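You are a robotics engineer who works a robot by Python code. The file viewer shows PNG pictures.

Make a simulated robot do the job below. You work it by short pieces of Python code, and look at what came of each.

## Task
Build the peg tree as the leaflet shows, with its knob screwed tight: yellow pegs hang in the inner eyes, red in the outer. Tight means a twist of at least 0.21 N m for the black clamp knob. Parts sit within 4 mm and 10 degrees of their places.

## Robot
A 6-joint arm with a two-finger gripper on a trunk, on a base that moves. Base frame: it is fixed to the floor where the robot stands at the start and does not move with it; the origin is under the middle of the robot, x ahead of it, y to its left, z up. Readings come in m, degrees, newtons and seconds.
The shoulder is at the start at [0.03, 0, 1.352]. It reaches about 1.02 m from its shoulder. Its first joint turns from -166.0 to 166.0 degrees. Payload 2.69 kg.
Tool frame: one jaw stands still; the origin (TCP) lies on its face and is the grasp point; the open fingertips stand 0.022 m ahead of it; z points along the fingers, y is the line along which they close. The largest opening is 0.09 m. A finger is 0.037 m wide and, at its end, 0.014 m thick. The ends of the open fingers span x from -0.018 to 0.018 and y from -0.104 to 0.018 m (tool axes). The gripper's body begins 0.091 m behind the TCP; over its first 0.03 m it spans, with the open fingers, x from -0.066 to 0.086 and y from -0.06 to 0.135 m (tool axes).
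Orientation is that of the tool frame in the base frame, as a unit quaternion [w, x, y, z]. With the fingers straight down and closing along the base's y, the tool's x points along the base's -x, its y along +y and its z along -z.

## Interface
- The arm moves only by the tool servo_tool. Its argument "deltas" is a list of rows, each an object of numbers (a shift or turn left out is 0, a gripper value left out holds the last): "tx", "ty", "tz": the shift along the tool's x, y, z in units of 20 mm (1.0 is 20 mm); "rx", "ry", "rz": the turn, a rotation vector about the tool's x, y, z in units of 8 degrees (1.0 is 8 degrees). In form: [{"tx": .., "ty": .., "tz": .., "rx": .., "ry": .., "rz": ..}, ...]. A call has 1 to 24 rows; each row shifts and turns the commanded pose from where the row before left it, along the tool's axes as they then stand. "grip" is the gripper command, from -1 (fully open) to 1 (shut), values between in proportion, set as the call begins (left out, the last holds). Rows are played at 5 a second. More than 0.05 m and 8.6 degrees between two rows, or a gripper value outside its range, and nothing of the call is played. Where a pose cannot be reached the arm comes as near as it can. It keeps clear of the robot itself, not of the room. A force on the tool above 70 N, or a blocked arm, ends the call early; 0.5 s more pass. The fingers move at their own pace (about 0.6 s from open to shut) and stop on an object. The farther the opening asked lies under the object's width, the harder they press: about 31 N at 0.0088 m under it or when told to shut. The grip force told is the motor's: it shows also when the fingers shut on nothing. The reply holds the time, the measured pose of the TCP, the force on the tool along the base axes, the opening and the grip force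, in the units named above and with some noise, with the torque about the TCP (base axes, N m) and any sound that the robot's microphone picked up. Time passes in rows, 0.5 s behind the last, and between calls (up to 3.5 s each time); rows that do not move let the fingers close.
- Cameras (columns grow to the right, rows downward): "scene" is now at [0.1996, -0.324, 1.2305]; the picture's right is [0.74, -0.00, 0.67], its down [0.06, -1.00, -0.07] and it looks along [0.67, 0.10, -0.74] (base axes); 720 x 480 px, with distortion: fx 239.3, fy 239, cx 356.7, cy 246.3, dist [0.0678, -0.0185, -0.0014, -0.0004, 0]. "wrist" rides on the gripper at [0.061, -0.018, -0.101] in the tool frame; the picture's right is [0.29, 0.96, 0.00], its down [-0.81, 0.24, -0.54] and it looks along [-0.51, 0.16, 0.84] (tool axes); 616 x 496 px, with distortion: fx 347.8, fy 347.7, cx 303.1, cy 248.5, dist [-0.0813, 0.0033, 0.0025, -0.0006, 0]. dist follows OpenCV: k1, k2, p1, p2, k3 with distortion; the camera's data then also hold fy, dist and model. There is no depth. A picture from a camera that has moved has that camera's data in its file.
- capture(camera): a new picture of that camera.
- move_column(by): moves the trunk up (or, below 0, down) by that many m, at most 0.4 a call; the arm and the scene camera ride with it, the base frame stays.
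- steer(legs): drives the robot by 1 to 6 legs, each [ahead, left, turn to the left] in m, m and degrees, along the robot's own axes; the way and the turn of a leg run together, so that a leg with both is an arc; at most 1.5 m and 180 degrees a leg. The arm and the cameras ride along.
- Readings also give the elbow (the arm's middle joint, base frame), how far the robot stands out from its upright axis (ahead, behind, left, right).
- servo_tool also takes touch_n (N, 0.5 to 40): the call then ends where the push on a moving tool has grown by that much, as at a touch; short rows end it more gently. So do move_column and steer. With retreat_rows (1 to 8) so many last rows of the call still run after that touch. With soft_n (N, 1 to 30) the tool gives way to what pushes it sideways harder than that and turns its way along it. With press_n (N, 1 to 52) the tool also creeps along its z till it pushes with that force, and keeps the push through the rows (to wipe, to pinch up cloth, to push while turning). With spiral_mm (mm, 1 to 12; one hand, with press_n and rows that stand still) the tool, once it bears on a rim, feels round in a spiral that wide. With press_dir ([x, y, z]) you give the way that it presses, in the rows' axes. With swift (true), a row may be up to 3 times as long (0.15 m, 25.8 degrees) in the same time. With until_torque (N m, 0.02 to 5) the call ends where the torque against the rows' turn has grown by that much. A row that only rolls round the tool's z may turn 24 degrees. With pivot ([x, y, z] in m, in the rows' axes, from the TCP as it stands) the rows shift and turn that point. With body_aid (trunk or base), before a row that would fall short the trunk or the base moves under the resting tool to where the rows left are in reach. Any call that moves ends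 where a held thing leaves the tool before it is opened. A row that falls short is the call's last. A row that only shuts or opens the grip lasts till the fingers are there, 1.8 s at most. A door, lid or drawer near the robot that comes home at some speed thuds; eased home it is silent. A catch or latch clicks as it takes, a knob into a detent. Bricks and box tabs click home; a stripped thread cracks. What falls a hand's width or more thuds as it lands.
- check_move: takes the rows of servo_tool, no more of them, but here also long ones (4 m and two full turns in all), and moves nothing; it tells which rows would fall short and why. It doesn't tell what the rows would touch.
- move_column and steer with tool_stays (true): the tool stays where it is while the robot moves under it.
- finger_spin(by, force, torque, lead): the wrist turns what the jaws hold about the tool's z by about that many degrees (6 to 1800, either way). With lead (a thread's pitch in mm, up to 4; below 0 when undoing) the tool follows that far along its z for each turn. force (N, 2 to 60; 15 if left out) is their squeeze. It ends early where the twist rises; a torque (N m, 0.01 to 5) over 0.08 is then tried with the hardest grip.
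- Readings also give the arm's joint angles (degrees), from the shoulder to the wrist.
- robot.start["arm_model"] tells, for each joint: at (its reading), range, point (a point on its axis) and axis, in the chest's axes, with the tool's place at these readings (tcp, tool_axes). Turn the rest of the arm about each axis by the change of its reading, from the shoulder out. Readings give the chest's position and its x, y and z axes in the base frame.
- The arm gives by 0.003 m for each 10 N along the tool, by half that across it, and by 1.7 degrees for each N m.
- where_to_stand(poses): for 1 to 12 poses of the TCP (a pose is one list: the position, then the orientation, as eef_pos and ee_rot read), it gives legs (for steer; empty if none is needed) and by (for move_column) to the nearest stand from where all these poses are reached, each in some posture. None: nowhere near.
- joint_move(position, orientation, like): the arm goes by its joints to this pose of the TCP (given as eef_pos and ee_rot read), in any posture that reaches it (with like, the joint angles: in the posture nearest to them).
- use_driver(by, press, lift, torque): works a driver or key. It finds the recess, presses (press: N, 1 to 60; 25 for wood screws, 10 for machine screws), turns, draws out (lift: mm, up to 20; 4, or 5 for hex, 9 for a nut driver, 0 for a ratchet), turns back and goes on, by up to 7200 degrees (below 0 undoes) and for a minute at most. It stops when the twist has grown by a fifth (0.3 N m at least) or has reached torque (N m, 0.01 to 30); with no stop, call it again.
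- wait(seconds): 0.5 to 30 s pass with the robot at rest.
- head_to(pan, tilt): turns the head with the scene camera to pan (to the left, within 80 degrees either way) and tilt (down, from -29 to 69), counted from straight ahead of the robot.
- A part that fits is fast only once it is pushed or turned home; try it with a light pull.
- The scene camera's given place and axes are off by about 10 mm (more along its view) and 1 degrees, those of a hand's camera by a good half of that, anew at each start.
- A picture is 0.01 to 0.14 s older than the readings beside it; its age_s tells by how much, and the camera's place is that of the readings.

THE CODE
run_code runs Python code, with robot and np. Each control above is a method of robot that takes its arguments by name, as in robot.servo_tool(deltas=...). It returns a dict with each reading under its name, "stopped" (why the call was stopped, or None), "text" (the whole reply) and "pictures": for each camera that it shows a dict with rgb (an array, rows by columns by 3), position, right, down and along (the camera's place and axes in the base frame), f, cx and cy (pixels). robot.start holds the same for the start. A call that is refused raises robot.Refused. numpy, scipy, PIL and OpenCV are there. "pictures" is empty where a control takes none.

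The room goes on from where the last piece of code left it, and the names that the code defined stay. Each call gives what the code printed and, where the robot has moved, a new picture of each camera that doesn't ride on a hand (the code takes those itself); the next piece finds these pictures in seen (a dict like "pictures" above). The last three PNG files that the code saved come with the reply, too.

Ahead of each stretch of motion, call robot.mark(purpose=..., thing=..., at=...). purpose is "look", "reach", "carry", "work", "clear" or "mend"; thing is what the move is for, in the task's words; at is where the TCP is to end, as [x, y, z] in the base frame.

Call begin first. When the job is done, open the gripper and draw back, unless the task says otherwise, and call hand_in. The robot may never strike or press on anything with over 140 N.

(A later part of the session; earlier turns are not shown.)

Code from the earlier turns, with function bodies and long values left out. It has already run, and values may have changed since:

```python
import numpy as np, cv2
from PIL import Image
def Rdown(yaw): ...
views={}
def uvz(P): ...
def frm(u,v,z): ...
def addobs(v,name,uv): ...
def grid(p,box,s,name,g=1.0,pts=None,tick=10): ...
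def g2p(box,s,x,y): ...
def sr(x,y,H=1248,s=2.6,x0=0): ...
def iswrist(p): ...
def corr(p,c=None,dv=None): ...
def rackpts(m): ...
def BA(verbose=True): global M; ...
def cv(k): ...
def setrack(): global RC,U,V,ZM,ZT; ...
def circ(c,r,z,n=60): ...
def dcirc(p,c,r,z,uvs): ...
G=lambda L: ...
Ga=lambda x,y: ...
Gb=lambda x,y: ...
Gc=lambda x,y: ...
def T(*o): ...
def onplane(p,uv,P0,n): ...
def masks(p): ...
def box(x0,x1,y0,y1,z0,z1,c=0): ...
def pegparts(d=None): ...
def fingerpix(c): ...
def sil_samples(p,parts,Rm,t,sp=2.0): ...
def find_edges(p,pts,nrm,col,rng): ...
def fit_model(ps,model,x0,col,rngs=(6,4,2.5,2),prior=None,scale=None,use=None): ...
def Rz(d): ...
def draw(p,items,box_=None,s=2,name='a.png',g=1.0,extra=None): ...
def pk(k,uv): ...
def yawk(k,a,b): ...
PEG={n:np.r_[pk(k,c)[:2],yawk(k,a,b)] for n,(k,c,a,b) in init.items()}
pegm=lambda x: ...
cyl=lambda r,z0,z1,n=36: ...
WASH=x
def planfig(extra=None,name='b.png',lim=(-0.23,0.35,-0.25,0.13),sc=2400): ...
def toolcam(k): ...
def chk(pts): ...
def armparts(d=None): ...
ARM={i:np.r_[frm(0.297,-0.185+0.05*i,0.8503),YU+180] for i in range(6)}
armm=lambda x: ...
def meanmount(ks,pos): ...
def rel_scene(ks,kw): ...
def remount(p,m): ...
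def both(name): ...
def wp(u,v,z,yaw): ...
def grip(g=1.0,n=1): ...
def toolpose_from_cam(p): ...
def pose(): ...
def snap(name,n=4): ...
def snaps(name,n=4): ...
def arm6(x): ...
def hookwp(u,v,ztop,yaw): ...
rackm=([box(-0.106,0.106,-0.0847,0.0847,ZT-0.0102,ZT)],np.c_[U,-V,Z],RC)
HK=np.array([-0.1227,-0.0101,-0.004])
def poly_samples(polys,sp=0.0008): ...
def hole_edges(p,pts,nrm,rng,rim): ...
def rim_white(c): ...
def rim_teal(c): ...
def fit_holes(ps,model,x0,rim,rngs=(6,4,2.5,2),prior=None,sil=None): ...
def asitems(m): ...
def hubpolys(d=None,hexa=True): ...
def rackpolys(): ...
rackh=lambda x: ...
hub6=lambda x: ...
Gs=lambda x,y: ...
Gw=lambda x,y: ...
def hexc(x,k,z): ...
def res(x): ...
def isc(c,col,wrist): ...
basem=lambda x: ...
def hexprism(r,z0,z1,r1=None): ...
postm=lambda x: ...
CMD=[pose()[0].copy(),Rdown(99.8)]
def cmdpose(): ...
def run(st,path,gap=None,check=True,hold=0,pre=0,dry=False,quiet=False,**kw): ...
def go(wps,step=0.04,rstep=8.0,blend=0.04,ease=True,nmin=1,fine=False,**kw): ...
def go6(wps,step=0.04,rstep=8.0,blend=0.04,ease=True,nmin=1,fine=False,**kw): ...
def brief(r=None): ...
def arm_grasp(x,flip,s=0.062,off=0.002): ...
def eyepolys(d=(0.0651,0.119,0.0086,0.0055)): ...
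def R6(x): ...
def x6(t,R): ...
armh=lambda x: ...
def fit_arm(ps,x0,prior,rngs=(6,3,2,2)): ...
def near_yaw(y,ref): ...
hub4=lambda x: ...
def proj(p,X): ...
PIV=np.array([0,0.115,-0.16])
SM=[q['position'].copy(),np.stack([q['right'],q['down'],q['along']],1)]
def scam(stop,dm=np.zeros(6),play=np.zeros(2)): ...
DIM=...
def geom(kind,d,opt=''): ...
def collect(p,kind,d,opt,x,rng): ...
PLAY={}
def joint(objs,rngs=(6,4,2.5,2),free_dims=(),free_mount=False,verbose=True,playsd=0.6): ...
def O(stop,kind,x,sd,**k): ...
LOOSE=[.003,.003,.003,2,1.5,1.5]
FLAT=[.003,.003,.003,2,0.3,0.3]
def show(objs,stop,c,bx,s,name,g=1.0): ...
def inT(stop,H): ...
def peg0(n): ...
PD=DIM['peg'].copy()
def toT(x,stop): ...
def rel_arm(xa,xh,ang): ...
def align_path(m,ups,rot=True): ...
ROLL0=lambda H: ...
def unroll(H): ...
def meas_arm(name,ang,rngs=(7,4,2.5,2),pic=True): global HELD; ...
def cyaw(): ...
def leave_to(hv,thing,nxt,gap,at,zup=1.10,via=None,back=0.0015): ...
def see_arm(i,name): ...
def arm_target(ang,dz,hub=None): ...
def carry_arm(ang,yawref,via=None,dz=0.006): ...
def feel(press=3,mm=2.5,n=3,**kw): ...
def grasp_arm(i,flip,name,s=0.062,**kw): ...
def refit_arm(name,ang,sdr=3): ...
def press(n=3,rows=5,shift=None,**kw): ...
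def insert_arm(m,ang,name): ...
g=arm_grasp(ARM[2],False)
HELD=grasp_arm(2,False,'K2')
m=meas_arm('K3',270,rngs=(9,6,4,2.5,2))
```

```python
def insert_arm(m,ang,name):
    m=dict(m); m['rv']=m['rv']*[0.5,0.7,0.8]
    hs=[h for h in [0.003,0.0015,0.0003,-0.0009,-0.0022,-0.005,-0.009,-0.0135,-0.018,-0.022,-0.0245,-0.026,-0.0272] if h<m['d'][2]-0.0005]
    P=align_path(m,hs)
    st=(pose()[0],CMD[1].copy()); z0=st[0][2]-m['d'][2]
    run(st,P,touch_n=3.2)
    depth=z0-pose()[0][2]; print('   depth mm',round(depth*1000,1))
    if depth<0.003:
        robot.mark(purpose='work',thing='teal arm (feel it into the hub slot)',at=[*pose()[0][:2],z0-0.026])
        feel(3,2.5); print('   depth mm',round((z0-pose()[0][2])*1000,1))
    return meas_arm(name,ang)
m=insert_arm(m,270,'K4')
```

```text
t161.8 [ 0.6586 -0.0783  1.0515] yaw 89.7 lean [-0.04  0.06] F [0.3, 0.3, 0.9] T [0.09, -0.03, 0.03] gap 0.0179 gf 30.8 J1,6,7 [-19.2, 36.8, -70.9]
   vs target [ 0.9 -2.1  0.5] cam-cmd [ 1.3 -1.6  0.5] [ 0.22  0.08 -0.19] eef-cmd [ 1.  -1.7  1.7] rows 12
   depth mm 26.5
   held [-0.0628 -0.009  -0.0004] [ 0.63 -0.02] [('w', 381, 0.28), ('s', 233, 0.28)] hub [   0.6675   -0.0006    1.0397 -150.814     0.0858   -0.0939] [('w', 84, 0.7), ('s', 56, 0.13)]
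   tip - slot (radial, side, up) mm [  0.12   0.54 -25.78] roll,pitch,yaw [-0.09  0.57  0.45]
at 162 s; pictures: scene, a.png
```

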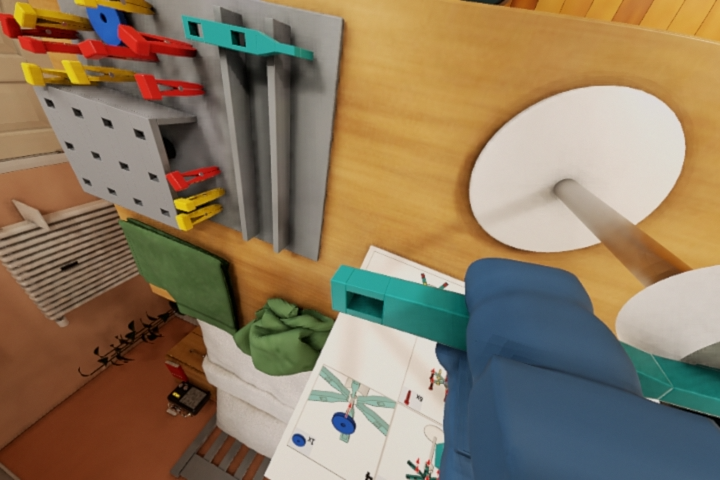

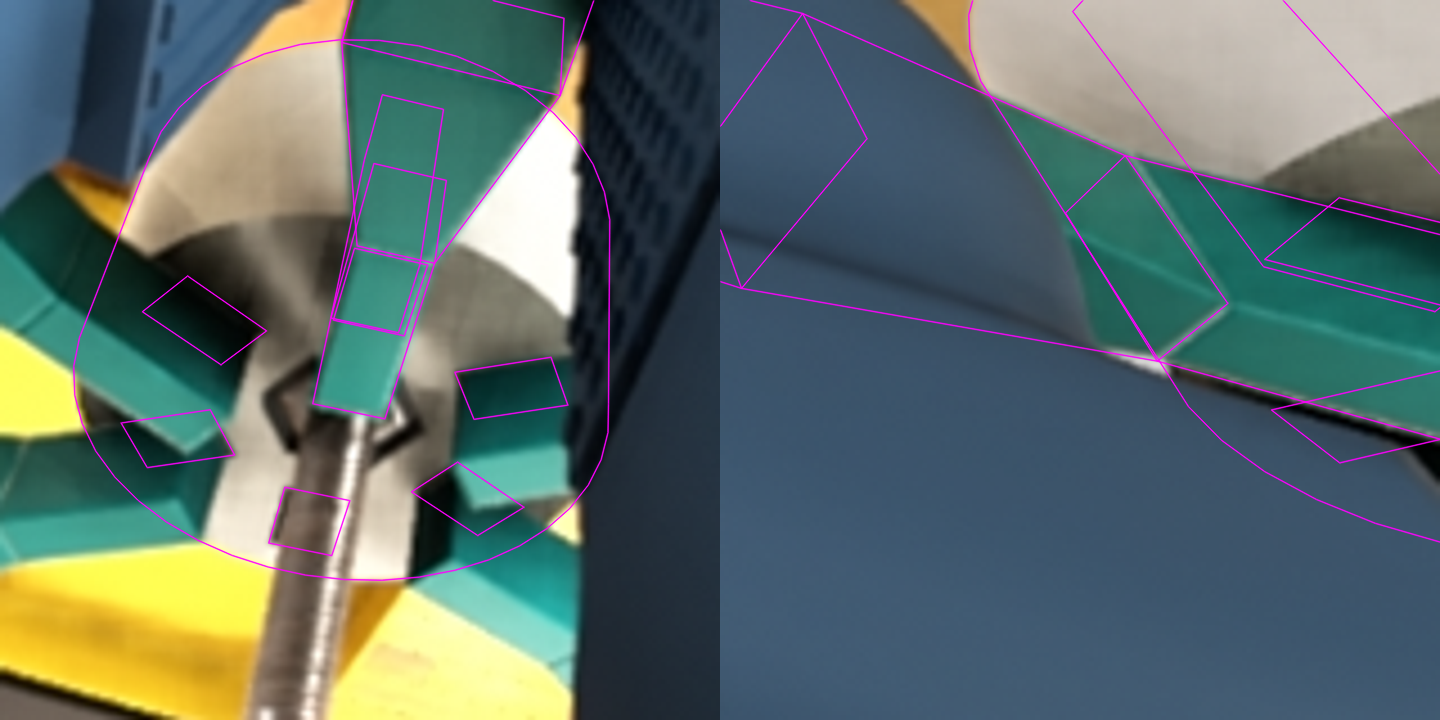

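```python
ims=[]
for st in ['H2','J2','K2','J1','K1']:
    p=scam(st,play=PLAY[st]); uv=proj(p,frm(0.026,-0.017,ZM+0.009))[0]; print(st,uv)
    x0=int(np.clip(uv[0]-45,0,630)); y0=int(np.clip(uv[1]-45,0,390))
    ims.append(draw(p,[([cyl(0.016,0,0.016),cyl(0.014,0.016,0.018)],np.eye(3),frm(0.026,-0.017,ZM)),rackm],(x0,y0,x0+90,y0+90),5,None,g=0.6))
p=cv('B2'); ims.append(draw(p,[([cyl(0.016,0,0.016),cyl(0.014,0.016,0.018)],np.eye(3),frm(0.026,-0.017,ZM))],(170,255,260,345),5,None,g=0.6))
Image.fromarray(np.vstack([np.hstack(ims[:3]),np.hstack(ims[3:])])).save('a.png')
tw=toolcam('K2')
for xy in [(345,213),(290,230),(268,246),(240,252),(210,275),(150,300),(120,320),(60,338),(0,370)]:
    uv=g2p((0,0),1.5,*xy); print(xy,[onplane(tw,uv,np.array([xx,0,0]),np.array([1.,0,0])).round(4) for xx in (0.0185,0.012)])
```

```text
H2 [160.007  177.1435]
J2 [184.3099 241.4348]
K2 [202.5714 293.1321]
J1 [238.8265 215.6586]
K1 [251.1819 257.3999]
(345, 213) [array([ 0.0185, -0.0333,  0.0204]), array([ 0.012 , -0.0358,  0.0406])]
(290, 230) [array([ 0.0185, -0.0411, -0.0004]), array([ 0.012 , -0.0448,  0.0165])]
(268, 246) [array([ 0.0185, -0.0423, -0.0115]), array([ 0.012 , -0.0462,  0.0037])]
(240, 252) [array([ 0.0185, -0.0456, -0.0173]), array([ 0.012 , -0.05  , -0.0031])]
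(210, 275) [array([ 0.0185, -0.0464, -0.0288]), array([ 0.012 , -0.051 , -0.0164])]
(150, 300) [array([ 0.0185, -0.0502, -0.0406]), array([ 0.012 , -0.0554, -0.0301])]
(120, 320) [array([ 0.0185, -0.051 , -0.0472]), array([ 0.012 , -0.0563, -0.0377])]
(60, 338) [array([ 0.0185, -0.0547, -0.0539]), array([ 0.012 , -0.0606, -0.0455])]
(0, 370) [array([ 0.0185, -0.0565, -0.0618]), array([ 0.012 , -0.0626, -0.0547])]
at 162 s; pictures: a.png
```

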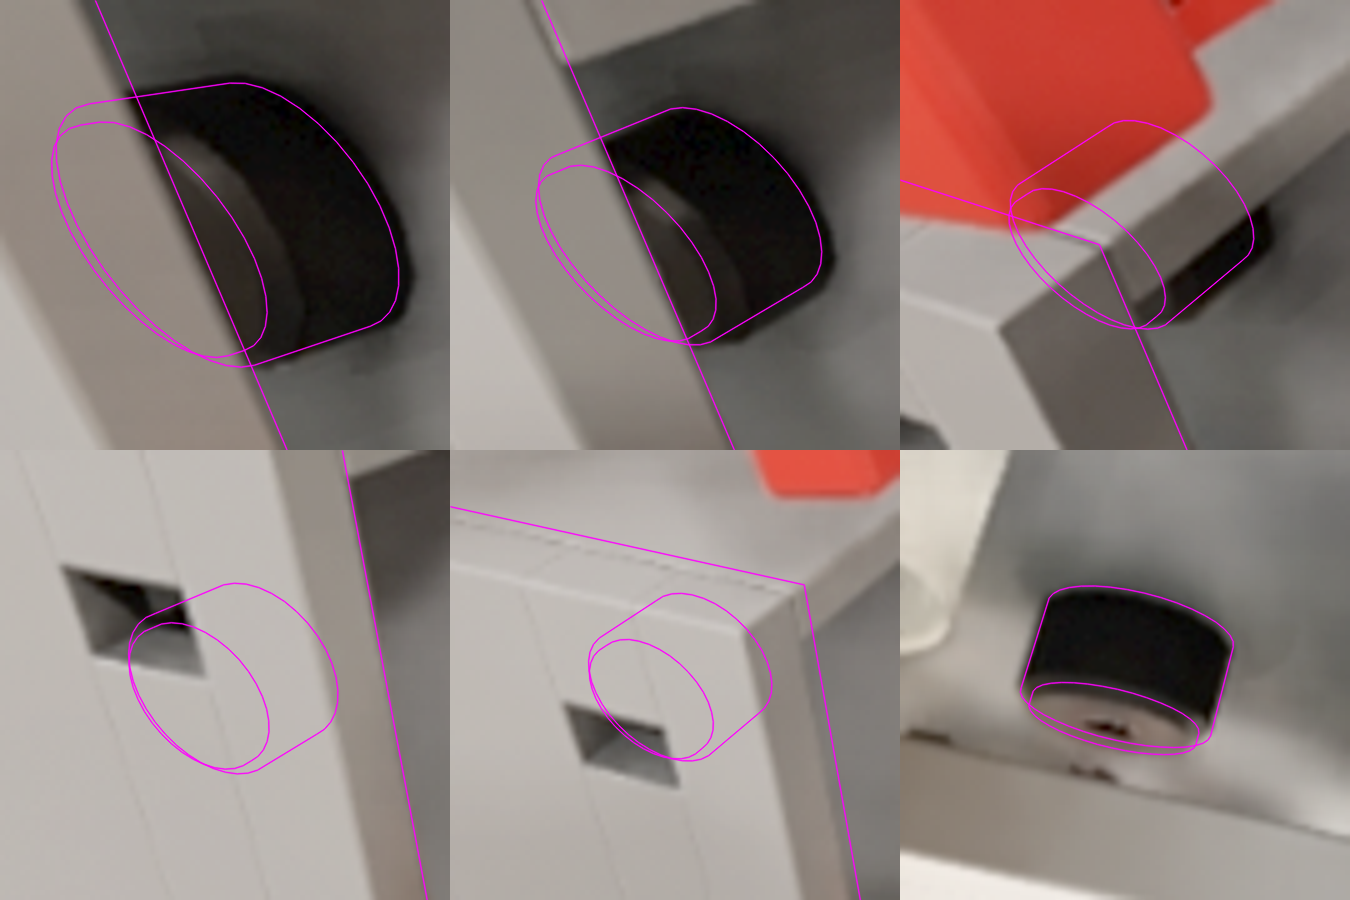

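```python
grid(views['D3'],(160,130,340,310),6,'a.png',g=0.55)
grid(views['sD3'],(425,315,485,480),7,'b.png',g=0.55)
grid(views['I1'],(130,120,340,310),5.5,'c.png',g=0.6)
```

```text
at 162 s; pictures: a.png, b.png, c.png
```

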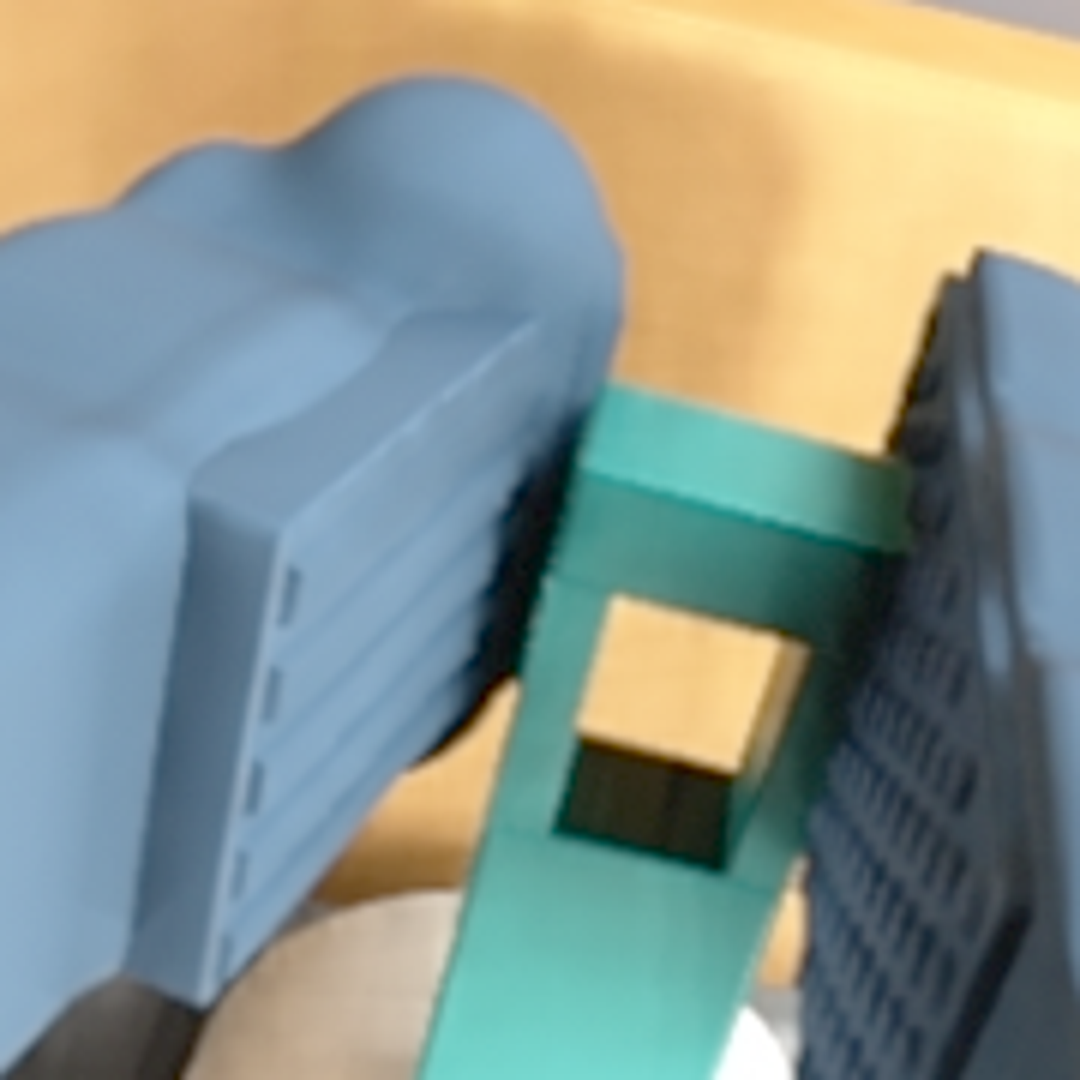

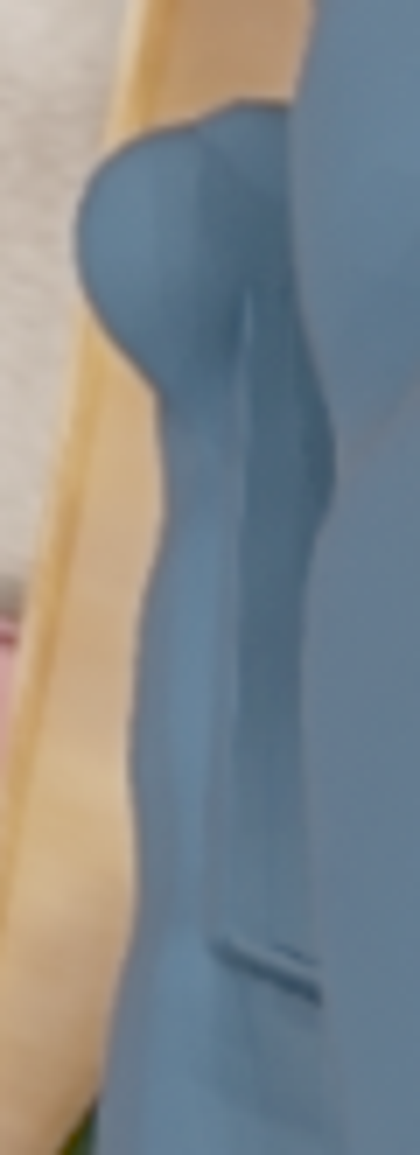

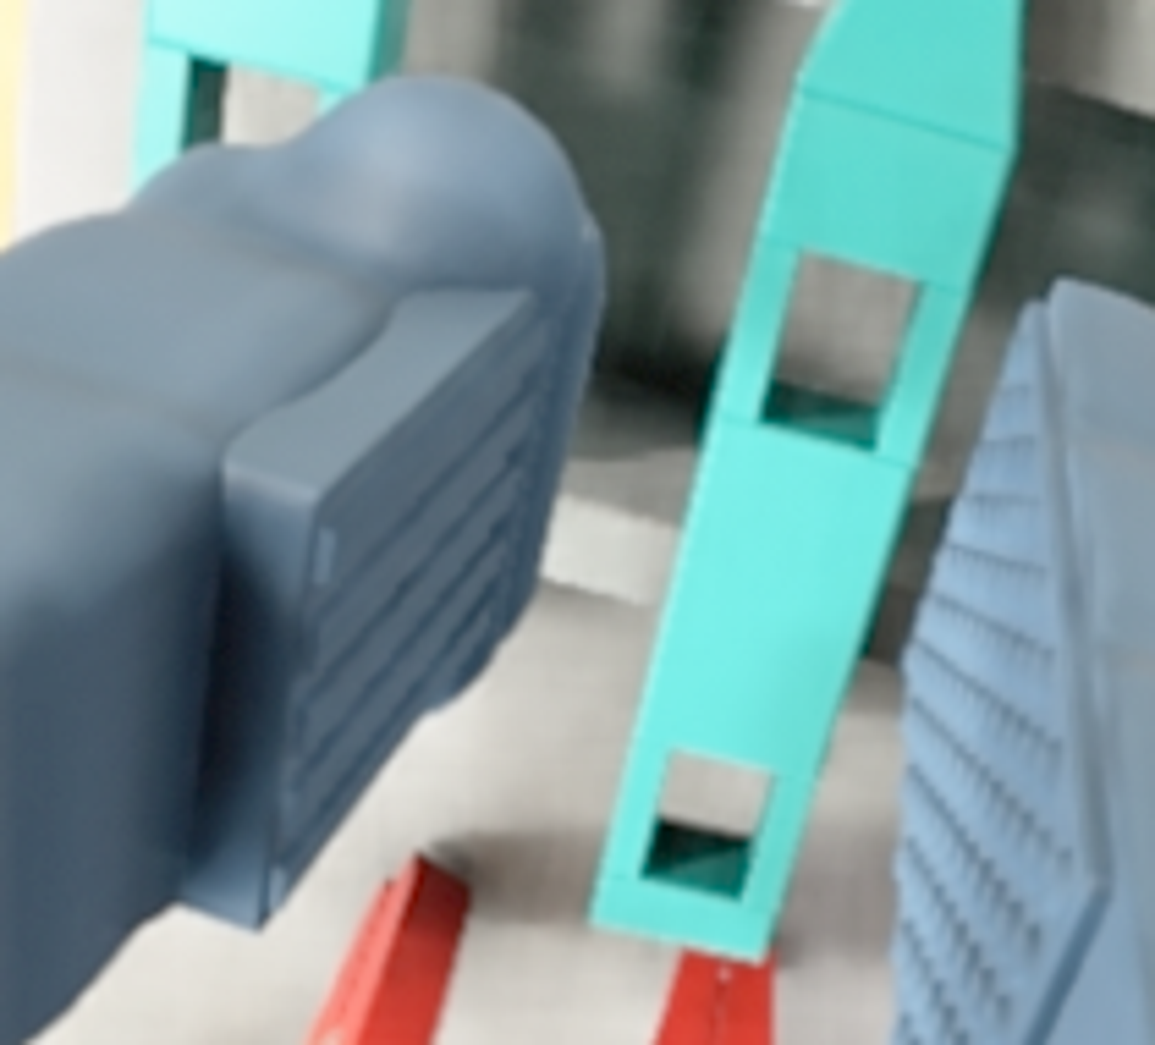

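```python
import inspect
from PIL import Image
w,s=both('resume')
Image.fromarray(w['rgb']).resize((1232,992)).save('w.png')
Image.fromarray(s['rgb']).resize((1440,960)).save('s.png')
print(pose(), cmdpose())
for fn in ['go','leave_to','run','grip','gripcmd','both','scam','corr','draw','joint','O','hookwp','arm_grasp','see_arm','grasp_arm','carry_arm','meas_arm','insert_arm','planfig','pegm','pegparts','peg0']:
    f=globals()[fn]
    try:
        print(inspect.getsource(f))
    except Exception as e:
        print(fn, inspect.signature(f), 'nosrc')
```

```text
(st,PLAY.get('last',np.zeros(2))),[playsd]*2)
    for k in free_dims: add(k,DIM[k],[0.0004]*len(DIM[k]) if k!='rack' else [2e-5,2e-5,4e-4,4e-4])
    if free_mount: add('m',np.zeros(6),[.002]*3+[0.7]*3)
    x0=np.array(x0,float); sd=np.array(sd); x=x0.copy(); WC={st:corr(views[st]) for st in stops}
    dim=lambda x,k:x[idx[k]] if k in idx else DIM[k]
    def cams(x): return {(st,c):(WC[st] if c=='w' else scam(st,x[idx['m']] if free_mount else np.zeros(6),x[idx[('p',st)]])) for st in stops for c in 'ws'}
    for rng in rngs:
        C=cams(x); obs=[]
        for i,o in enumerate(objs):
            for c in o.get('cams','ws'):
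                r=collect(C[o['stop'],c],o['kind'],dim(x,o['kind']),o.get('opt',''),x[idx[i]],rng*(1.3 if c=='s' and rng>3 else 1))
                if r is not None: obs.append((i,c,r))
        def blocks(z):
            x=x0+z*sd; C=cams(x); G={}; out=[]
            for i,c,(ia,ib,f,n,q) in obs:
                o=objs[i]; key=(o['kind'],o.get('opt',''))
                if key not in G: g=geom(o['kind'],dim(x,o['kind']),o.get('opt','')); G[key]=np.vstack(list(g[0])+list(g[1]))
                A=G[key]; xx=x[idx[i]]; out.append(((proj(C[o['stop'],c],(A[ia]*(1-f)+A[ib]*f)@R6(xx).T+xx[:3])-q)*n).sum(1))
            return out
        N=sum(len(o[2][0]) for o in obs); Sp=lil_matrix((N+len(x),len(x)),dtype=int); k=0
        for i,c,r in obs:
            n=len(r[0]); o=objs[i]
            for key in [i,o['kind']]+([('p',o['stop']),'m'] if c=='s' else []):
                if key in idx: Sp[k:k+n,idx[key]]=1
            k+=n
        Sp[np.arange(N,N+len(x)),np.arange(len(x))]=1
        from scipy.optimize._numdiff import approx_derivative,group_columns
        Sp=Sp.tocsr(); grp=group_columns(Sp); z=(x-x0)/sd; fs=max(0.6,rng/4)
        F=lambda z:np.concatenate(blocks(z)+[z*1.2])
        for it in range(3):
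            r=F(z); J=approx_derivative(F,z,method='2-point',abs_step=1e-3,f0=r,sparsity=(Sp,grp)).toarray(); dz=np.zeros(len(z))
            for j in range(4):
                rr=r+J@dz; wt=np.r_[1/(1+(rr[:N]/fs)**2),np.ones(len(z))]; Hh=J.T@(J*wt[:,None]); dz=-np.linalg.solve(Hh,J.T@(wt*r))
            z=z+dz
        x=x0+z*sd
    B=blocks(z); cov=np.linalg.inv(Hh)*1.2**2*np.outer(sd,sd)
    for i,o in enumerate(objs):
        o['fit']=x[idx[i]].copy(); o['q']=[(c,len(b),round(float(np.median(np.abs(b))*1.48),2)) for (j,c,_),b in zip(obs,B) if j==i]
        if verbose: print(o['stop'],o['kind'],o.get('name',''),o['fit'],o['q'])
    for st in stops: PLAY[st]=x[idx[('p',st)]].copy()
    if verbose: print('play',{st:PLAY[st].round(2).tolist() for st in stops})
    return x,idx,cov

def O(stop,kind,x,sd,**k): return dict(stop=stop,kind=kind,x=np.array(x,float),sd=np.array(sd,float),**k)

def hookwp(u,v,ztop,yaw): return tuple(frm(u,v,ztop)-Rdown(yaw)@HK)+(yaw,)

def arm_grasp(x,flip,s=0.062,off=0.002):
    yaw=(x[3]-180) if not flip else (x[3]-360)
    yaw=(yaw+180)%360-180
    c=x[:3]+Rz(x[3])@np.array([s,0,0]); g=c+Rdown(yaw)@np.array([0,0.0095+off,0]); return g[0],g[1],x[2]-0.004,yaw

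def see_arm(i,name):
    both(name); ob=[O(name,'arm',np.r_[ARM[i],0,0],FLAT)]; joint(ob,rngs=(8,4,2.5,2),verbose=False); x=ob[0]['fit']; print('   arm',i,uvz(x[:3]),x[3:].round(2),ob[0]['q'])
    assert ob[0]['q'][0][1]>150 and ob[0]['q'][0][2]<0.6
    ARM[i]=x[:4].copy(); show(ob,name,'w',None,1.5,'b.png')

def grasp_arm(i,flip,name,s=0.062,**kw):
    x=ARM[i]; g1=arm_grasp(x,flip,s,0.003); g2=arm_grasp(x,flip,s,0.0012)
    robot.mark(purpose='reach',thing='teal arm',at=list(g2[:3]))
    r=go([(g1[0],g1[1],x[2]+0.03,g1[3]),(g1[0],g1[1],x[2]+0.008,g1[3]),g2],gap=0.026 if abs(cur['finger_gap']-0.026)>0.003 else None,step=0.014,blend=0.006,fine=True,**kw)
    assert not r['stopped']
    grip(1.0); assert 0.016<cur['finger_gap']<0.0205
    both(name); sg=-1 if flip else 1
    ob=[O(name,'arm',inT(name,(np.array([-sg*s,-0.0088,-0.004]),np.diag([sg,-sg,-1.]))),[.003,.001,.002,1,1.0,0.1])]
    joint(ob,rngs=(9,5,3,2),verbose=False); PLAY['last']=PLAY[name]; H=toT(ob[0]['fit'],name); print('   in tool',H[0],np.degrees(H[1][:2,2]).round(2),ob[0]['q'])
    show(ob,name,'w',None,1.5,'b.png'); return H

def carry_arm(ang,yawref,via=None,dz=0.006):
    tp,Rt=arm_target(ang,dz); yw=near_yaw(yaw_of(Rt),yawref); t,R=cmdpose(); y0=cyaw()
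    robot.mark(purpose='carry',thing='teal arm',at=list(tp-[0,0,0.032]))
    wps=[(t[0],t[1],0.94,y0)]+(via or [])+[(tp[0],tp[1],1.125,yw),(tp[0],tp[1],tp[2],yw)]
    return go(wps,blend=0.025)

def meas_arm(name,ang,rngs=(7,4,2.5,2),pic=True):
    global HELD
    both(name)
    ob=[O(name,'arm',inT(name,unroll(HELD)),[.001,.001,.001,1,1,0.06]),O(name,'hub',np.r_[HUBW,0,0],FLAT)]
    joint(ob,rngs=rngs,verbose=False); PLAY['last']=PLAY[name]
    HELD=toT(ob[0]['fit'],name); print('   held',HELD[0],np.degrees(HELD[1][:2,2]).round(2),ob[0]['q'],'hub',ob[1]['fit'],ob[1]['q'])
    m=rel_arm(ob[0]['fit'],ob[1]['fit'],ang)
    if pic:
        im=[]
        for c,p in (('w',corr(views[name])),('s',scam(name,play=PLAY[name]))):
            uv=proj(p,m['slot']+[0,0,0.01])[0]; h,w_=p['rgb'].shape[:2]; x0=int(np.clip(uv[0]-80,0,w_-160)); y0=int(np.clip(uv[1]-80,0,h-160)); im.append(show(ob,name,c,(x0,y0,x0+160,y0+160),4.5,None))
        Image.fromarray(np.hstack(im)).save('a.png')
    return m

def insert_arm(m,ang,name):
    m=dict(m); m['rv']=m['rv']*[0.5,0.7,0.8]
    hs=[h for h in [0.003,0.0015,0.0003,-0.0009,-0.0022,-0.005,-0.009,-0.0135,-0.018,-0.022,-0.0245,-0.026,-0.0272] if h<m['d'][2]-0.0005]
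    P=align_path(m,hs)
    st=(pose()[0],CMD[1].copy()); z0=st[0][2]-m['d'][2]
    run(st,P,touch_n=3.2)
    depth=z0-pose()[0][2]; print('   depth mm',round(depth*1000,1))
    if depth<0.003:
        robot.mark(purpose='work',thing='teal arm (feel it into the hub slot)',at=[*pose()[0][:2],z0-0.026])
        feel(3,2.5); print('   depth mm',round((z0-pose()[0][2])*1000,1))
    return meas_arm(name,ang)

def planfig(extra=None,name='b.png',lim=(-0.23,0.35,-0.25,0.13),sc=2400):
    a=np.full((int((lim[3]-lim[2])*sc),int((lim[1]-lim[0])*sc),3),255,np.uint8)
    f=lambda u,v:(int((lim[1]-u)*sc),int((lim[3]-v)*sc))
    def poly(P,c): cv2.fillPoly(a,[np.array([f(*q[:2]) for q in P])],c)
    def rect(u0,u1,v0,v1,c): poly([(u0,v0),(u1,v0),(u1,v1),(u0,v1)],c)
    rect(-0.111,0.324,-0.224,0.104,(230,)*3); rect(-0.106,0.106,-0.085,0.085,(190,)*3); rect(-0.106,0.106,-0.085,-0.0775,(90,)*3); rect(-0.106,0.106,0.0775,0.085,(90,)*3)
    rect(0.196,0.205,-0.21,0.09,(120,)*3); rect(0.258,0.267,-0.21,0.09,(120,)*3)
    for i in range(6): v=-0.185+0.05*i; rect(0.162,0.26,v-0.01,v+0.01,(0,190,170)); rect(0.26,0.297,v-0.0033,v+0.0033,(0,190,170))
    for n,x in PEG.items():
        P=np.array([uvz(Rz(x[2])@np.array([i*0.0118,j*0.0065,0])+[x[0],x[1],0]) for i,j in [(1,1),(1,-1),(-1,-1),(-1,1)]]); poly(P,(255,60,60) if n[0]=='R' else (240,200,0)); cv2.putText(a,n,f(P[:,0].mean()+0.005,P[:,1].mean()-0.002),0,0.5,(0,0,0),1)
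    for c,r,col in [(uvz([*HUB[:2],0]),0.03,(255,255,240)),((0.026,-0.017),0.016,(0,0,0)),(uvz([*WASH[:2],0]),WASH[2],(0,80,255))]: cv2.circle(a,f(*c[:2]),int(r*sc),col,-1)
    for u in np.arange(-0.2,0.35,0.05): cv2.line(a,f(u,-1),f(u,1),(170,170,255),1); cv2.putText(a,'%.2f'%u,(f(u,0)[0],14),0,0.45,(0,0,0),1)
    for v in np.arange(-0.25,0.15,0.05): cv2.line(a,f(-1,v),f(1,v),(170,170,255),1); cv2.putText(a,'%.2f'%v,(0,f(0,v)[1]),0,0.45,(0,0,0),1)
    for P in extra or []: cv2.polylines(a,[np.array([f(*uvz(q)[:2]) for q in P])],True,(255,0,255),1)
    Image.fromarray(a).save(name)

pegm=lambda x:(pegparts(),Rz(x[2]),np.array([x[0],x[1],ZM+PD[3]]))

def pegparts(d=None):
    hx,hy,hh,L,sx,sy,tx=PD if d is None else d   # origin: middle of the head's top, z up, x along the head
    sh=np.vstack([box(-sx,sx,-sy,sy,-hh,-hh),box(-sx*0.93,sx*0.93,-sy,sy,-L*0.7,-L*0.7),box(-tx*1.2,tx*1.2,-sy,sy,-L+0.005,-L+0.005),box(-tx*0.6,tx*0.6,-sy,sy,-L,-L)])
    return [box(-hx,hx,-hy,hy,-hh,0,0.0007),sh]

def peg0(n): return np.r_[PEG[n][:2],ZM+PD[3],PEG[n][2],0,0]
at 162 s; pictures: w.png, s.png
```

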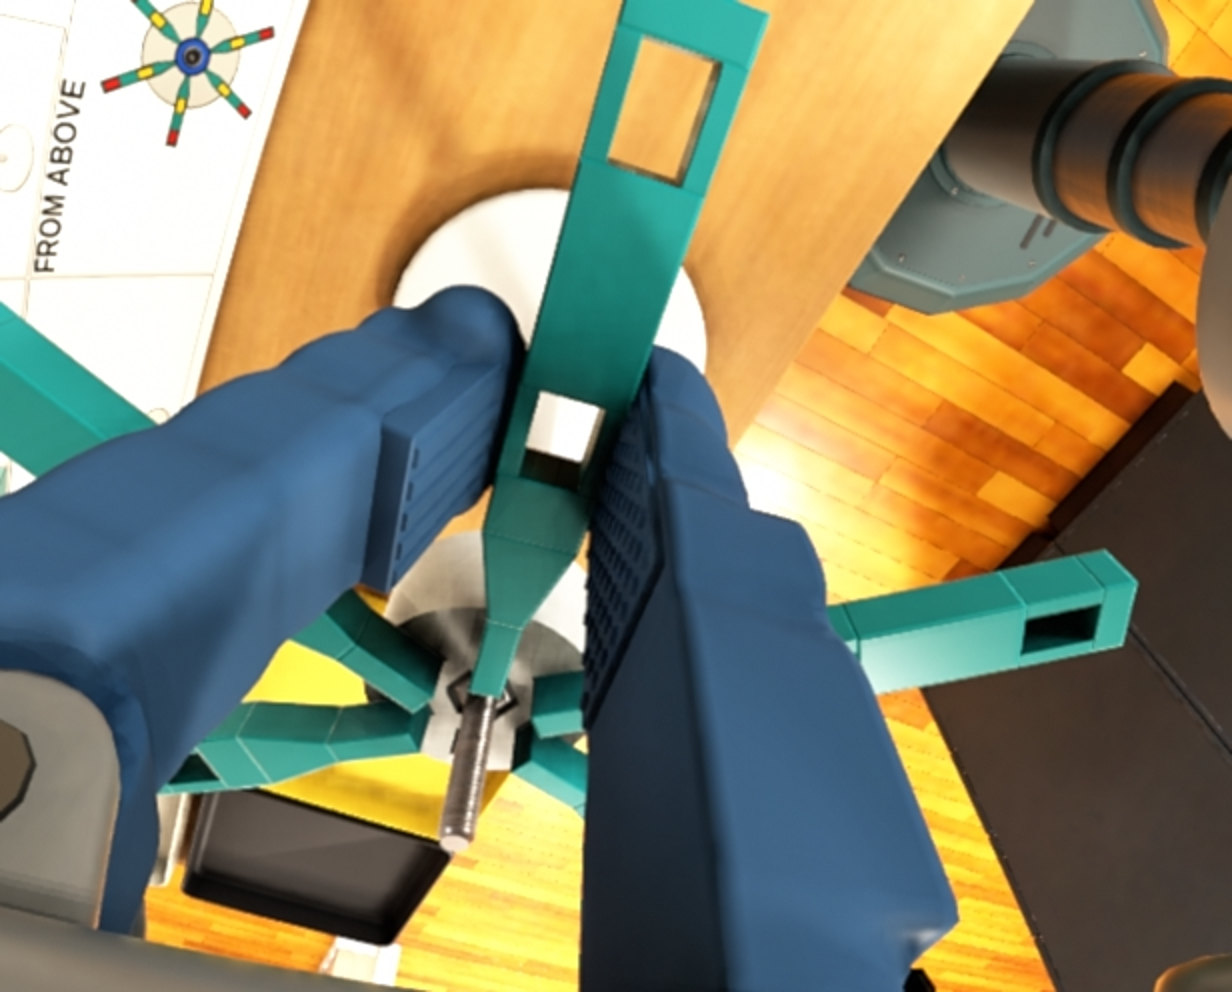

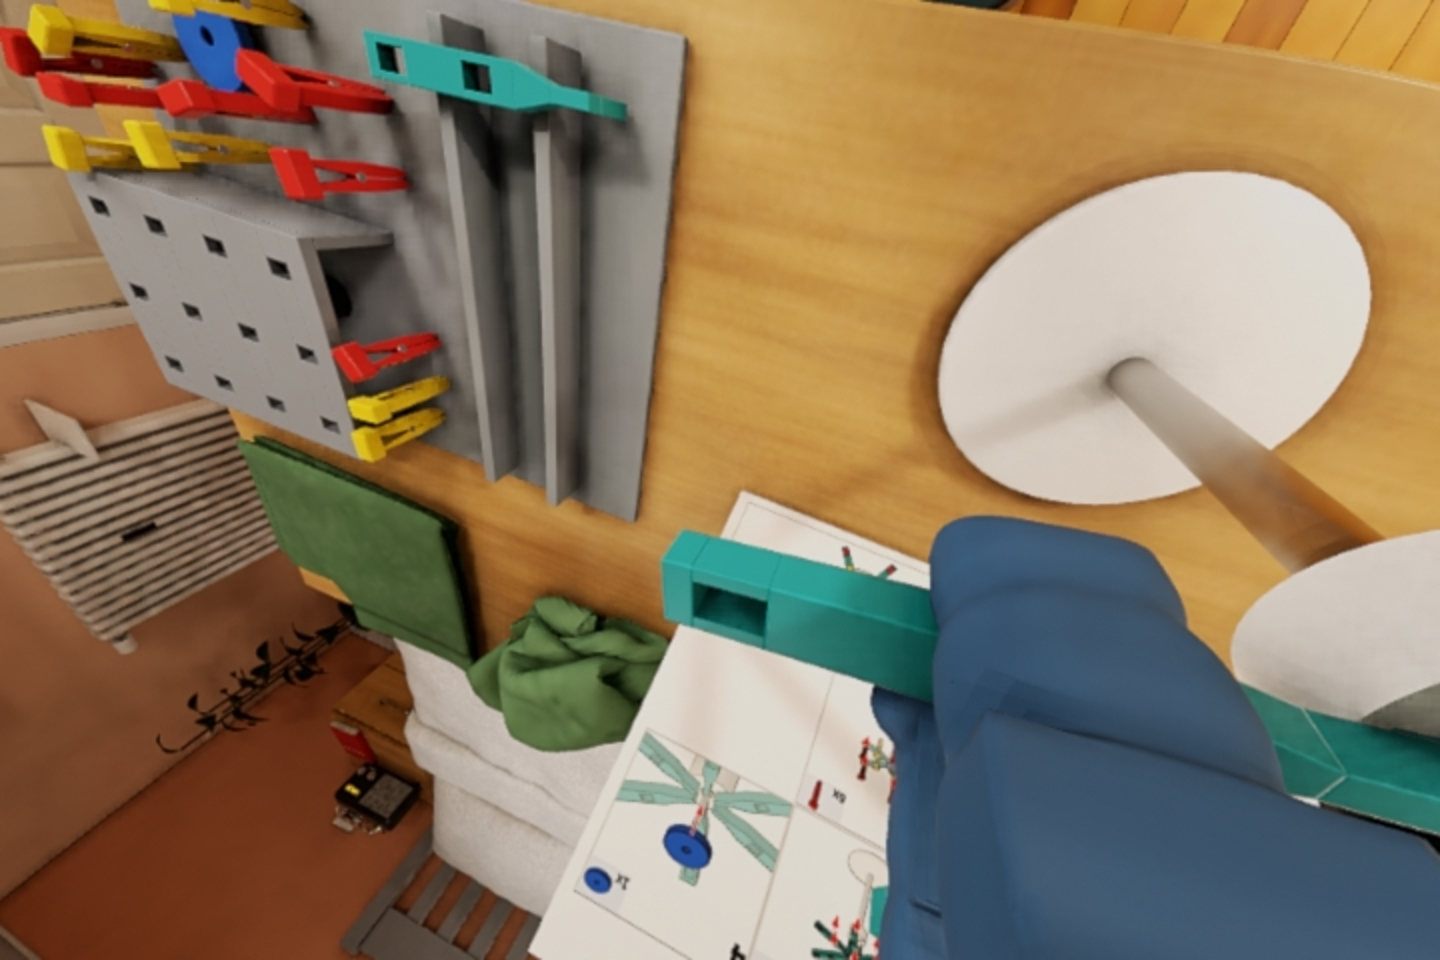

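```python
print(pose(), cmdpose())
```

```text
(array([ 0.6586, -0.0783,  1.0515]), array([[-0.0048, -1.    , -0.0007],
       [-1.    ,  0.0048,  0.001 ],
       [-0.001 ,  0.0008, -1.    ]])) (array([ 0.6577, -0.0771,  1.0511]), array([[-0.002 , -1.    ,  0.0004],
       [-1.    ,  0.002 , -0.0022],
       [ 0.0022, -0.0004, -1.    ]]))
at 162 s; pictures: none, as the robot has not moved
```

```python
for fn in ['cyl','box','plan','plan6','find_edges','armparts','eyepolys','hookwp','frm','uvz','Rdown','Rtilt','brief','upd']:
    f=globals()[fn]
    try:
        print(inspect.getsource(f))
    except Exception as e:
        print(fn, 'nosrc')
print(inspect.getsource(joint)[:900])
print(DIM,PD,FLAT,LOOSE,HK,HELD,ARM,WASH,SM,PIV)
print(list(views.keys()))
planfig()
```

```text
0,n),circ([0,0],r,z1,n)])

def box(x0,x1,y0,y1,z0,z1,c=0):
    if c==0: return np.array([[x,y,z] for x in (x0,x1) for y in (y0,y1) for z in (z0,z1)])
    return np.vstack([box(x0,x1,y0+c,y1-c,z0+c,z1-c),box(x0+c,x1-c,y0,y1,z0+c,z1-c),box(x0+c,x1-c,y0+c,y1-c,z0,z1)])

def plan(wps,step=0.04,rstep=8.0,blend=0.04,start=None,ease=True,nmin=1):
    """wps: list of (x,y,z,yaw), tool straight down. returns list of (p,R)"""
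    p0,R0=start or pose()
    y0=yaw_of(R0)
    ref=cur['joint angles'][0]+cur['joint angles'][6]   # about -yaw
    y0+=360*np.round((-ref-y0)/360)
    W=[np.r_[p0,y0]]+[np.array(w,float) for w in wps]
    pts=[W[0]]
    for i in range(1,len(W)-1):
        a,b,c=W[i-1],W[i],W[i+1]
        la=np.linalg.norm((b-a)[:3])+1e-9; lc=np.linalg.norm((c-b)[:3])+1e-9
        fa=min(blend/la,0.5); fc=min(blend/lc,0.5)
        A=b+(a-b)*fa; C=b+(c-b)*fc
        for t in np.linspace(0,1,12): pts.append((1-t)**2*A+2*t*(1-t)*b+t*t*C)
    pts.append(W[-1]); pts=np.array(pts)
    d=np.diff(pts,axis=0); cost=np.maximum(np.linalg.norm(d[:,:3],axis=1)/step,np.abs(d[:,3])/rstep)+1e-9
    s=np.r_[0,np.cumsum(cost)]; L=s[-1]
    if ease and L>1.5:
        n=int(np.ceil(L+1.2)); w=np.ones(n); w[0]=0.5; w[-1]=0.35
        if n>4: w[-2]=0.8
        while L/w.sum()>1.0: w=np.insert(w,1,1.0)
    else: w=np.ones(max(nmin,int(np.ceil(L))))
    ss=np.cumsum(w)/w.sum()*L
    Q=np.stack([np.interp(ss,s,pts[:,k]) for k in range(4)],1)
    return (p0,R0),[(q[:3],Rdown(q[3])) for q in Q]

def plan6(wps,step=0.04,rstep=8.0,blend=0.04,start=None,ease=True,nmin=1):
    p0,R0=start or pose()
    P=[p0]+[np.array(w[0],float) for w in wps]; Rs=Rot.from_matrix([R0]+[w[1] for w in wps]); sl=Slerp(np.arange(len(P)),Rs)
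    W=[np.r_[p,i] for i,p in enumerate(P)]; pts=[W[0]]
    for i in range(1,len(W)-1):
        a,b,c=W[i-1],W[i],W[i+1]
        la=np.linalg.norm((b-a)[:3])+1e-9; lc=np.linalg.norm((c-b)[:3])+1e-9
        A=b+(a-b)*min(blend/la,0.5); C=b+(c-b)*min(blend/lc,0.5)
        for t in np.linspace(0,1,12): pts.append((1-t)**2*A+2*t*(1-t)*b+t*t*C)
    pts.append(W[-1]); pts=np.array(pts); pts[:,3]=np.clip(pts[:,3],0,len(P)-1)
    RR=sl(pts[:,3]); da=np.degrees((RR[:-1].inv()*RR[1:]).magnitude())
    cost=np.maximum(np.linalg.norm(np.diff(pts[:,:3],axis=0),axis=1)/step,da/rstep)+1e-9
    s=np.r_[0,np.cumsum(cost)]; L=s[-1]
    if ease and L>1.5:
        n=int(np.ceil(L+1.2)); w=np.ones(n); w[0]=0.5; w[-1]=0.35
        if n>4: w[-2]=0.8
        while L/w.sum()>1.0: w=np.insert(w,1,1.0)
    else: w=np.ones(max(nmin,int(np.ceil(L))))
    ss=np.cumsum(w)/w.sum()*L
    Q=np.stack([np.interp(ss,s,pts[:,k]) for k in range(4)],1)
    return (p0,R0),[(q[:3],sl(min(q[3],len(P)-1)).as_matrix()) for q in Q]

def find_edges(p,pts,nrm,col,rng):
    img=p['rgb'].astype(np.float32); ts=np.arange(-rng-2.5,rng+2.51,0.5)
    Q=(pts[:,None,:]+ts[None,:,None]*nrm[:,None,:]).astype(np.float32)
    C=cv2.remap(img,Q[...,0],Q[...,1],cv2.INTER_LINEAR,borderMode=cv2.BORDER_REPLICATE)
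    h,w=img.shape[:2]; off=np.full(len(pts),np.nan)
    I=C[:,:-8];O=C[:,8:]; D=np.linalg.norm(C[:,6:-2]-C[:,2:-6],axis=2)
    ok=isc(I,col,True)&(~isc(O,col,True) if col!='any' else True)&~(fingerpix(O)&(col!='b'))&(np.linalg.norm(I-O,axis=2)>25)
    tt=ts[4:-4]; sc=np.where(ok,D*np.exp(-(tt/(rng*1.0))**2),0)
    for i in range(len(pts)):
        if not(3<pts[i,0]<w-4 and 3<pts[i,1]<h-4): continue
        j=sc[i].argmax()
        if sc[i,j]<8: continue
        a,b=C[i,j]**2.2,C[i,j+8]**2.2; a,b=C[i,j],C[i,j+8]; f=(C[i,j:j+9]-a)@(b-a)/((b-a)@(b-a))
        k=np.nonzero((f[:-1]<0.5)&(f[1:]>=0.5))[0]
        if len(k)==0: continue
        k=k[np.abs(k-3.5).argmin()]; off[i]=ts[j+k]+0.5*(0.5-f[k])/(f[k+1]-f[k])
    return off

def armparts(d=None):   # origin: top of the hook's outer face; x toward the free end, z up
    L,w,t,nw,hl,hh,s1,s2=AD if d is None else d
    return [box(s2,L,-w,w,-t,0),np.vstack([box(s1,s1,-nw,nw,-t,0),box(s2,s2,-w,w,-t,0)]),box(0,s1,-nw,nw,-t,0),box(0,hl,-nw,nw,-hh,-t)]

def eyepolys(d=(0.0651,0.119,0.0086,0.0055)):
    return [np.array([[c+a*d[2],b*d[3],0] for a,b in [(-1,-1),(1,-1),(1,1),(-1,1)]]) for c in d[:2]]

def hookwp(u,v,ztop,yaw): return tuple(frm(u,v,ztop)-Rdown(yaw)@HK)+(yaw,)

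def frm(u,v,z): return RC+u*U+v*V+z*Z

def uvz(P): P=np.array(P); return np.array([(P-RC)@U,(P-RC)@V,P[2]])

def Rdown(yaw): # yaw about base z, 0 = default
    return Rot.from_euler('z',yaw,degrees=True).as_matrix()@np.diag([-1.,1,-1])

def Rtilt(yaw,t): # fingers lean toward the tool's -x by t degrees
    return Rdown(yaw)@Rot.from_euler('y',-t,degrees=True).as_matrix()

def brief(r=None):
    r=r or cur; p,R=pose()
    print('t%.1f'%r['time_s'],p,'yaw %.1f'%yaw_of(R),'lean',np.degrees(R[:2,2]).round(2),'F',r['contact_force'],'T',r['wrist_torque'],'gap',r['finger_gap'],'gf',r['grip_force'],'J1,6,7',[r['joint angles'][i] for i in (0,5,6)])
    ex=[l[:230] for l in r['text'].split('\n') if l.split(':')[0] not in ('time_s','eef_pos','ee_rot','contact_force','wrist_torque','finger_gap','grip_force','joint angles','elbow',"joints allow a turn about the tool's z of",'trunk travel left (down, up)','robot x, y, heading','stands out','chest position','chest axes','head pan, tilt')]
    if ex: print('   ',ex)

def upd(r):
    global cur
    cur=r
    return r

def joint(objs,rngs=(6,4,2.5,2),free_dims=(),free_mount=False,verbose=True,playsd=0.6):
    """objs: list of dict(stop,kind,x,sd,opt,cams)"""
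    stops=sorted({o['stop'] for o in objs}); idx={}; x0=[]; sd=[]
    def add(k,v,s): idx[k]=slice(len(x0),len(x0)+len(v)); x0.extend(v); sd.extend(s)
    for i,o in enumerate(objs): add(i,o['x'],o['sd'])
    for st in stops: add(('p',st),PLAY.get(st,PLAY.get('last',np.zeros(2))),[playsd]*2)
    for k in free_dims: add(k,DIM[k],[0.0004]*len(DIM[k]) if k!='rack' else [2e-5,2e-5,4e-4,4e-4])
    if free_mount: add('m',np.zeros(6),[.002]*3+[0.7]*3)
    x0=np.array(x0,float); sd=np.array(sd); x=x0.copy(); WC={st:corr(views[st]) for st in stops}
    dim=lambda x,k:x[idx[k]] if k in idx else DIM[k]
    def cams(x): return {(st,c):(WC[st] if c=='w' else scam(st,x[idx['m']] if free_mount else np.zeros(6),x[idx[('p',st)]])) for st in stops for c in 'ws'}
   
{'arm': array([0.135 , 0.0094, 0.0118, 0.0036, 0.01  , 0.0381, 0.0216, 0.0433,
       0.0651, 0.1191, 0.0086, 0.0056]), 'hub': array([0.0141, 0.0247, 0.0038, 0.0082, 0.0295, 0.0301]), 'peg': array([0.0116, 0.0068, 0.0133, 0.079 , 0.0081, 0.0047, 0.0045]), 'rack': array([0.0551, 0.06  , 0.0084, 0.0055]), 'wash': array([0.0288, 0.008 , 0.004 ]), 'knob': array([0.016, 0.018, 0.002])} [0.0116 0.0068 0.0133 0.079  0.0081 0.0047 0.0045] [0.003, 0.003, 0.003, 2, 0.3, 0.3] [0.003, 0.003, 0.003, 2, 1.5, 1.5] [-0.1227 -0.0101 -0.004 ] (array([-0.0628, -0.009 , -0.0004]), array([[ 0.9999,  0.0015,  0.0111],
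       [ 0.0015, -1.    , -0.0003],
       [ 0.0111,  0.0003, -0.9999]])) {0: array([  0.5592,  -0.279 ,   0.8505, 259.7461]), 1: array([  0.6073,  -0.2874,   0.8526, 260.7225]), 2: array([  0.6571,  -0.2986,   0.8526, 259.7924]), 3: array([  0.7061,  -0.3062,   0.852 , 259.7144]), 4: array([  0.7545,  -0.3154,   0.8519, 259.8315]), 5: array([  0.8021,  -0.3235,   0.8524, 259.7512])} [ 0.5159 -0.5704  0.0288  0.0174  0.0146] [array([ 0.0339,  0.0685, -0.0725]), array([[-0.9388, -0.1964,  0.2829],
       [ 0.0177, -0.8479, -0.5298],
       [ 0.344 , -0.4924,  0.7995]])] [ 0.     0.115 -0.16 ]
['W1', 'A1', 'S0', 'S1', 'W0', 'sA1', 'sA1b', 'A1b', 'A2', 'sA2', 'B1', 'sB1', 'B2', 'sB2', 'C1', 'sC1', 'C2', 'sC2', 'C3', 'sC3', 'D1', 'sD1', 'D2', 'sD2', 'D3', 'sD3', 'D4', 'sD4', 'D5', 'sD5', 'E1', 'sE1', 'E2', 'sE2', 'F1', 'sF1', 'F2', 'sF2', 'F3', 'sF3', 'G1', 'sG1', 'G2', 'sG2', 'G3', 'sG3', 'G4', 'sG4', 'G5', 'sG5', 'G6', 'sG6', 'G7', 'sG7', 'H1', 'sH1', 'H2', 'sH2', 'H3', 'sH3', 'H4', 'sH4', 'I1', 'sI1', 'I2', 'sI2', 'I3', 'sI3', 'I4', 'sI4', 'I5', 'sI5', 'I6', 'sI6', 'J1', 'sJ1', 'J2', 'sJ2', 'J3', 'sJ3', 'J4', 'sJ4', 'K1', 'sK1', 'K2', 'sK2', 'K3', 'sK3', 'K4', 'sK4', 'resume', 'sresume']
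at 162 s; pictures: b.png
```

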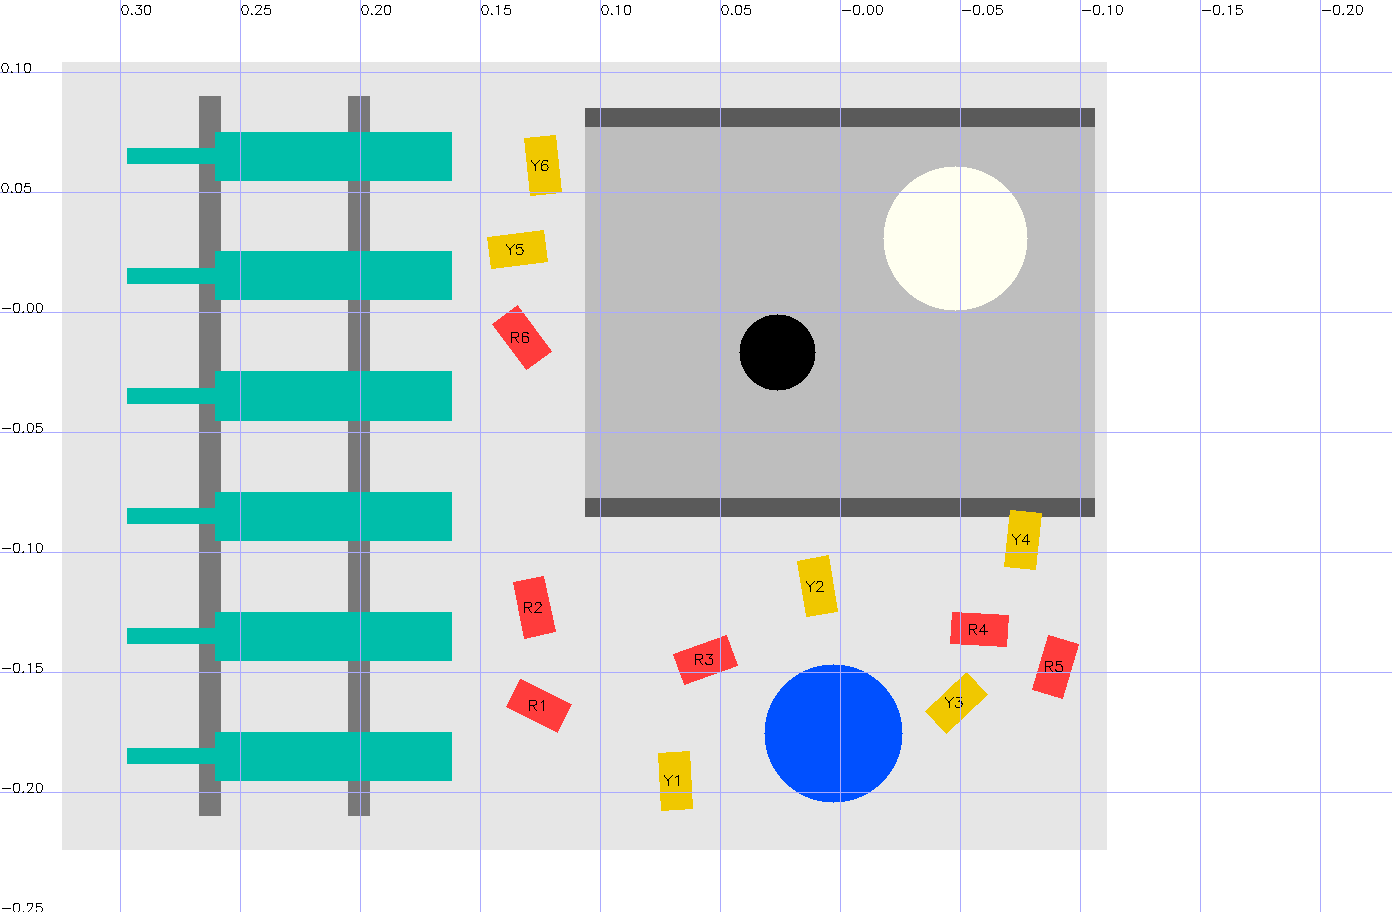

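```python
def peg_grasp(x,yaw,px=0.0,depth=0.0125,clear=0.0015,half=None):
    """x: peg (x,y,ztop,...). TCP so that the head's middle is at tool x=px, its face 'clear' off the fixed pad"""
    half=PD[1] if half is None else half
    p=np.array(x[:3])-Rdown(yaw)@np.array([px,0.0005-clear-half,0.022-depth]); return (p[0],p[1],p[2],yaw)
print(PEG['R6'])
g=peg_grasp(peg0('R6'),PEG['R6'][2],-0.005,0.009); print(g,uvz(g[:3]))
hv=(g[0],g[1],0.936,g[3])
r=leave_to(hv,'teal arm','red peg in the way of the knob',0.024,g[:3],zup=1.115,via=[(0.68,-0.30,1.10,55)])
w,s=both('L1')
its=[pegm(PEG[n]) for n in PEG]
draw(corr(w),its,None,2,'w.png'); draw(scam('L1',play=PLAY['last']),its,None,2,'s.png');
```

```text
[ 0.701  -0.4717 26.2308]
(np.float64(0.6930444018316964), np.float64(-0.46687746663354224), np.float64(0.8998289983837794), np.float64(26.230773927791354)) [ 0.1359 -0.0194  0.8998]
t166.5 [ 0.6908 -0.4666  0.9357] yaw 26.0 lean [0.21 0.1 ] F [0.3, 0.4, 0.4] T [0.0, 0.01, -0.03] gap 0.0237 gf 0.0 J1,6,7 [26.1, 29.3, -52.7]
   vs target [-2.3  0.3 -0.3] cam-cmd [-2.3  0.3 -0.3] [ 0.1  -0.21 -0.2 ] eef-cmd [-0.9  0.2 -0.3] rows 16
at 166 s; pictures: scene, w.png, s.png
```

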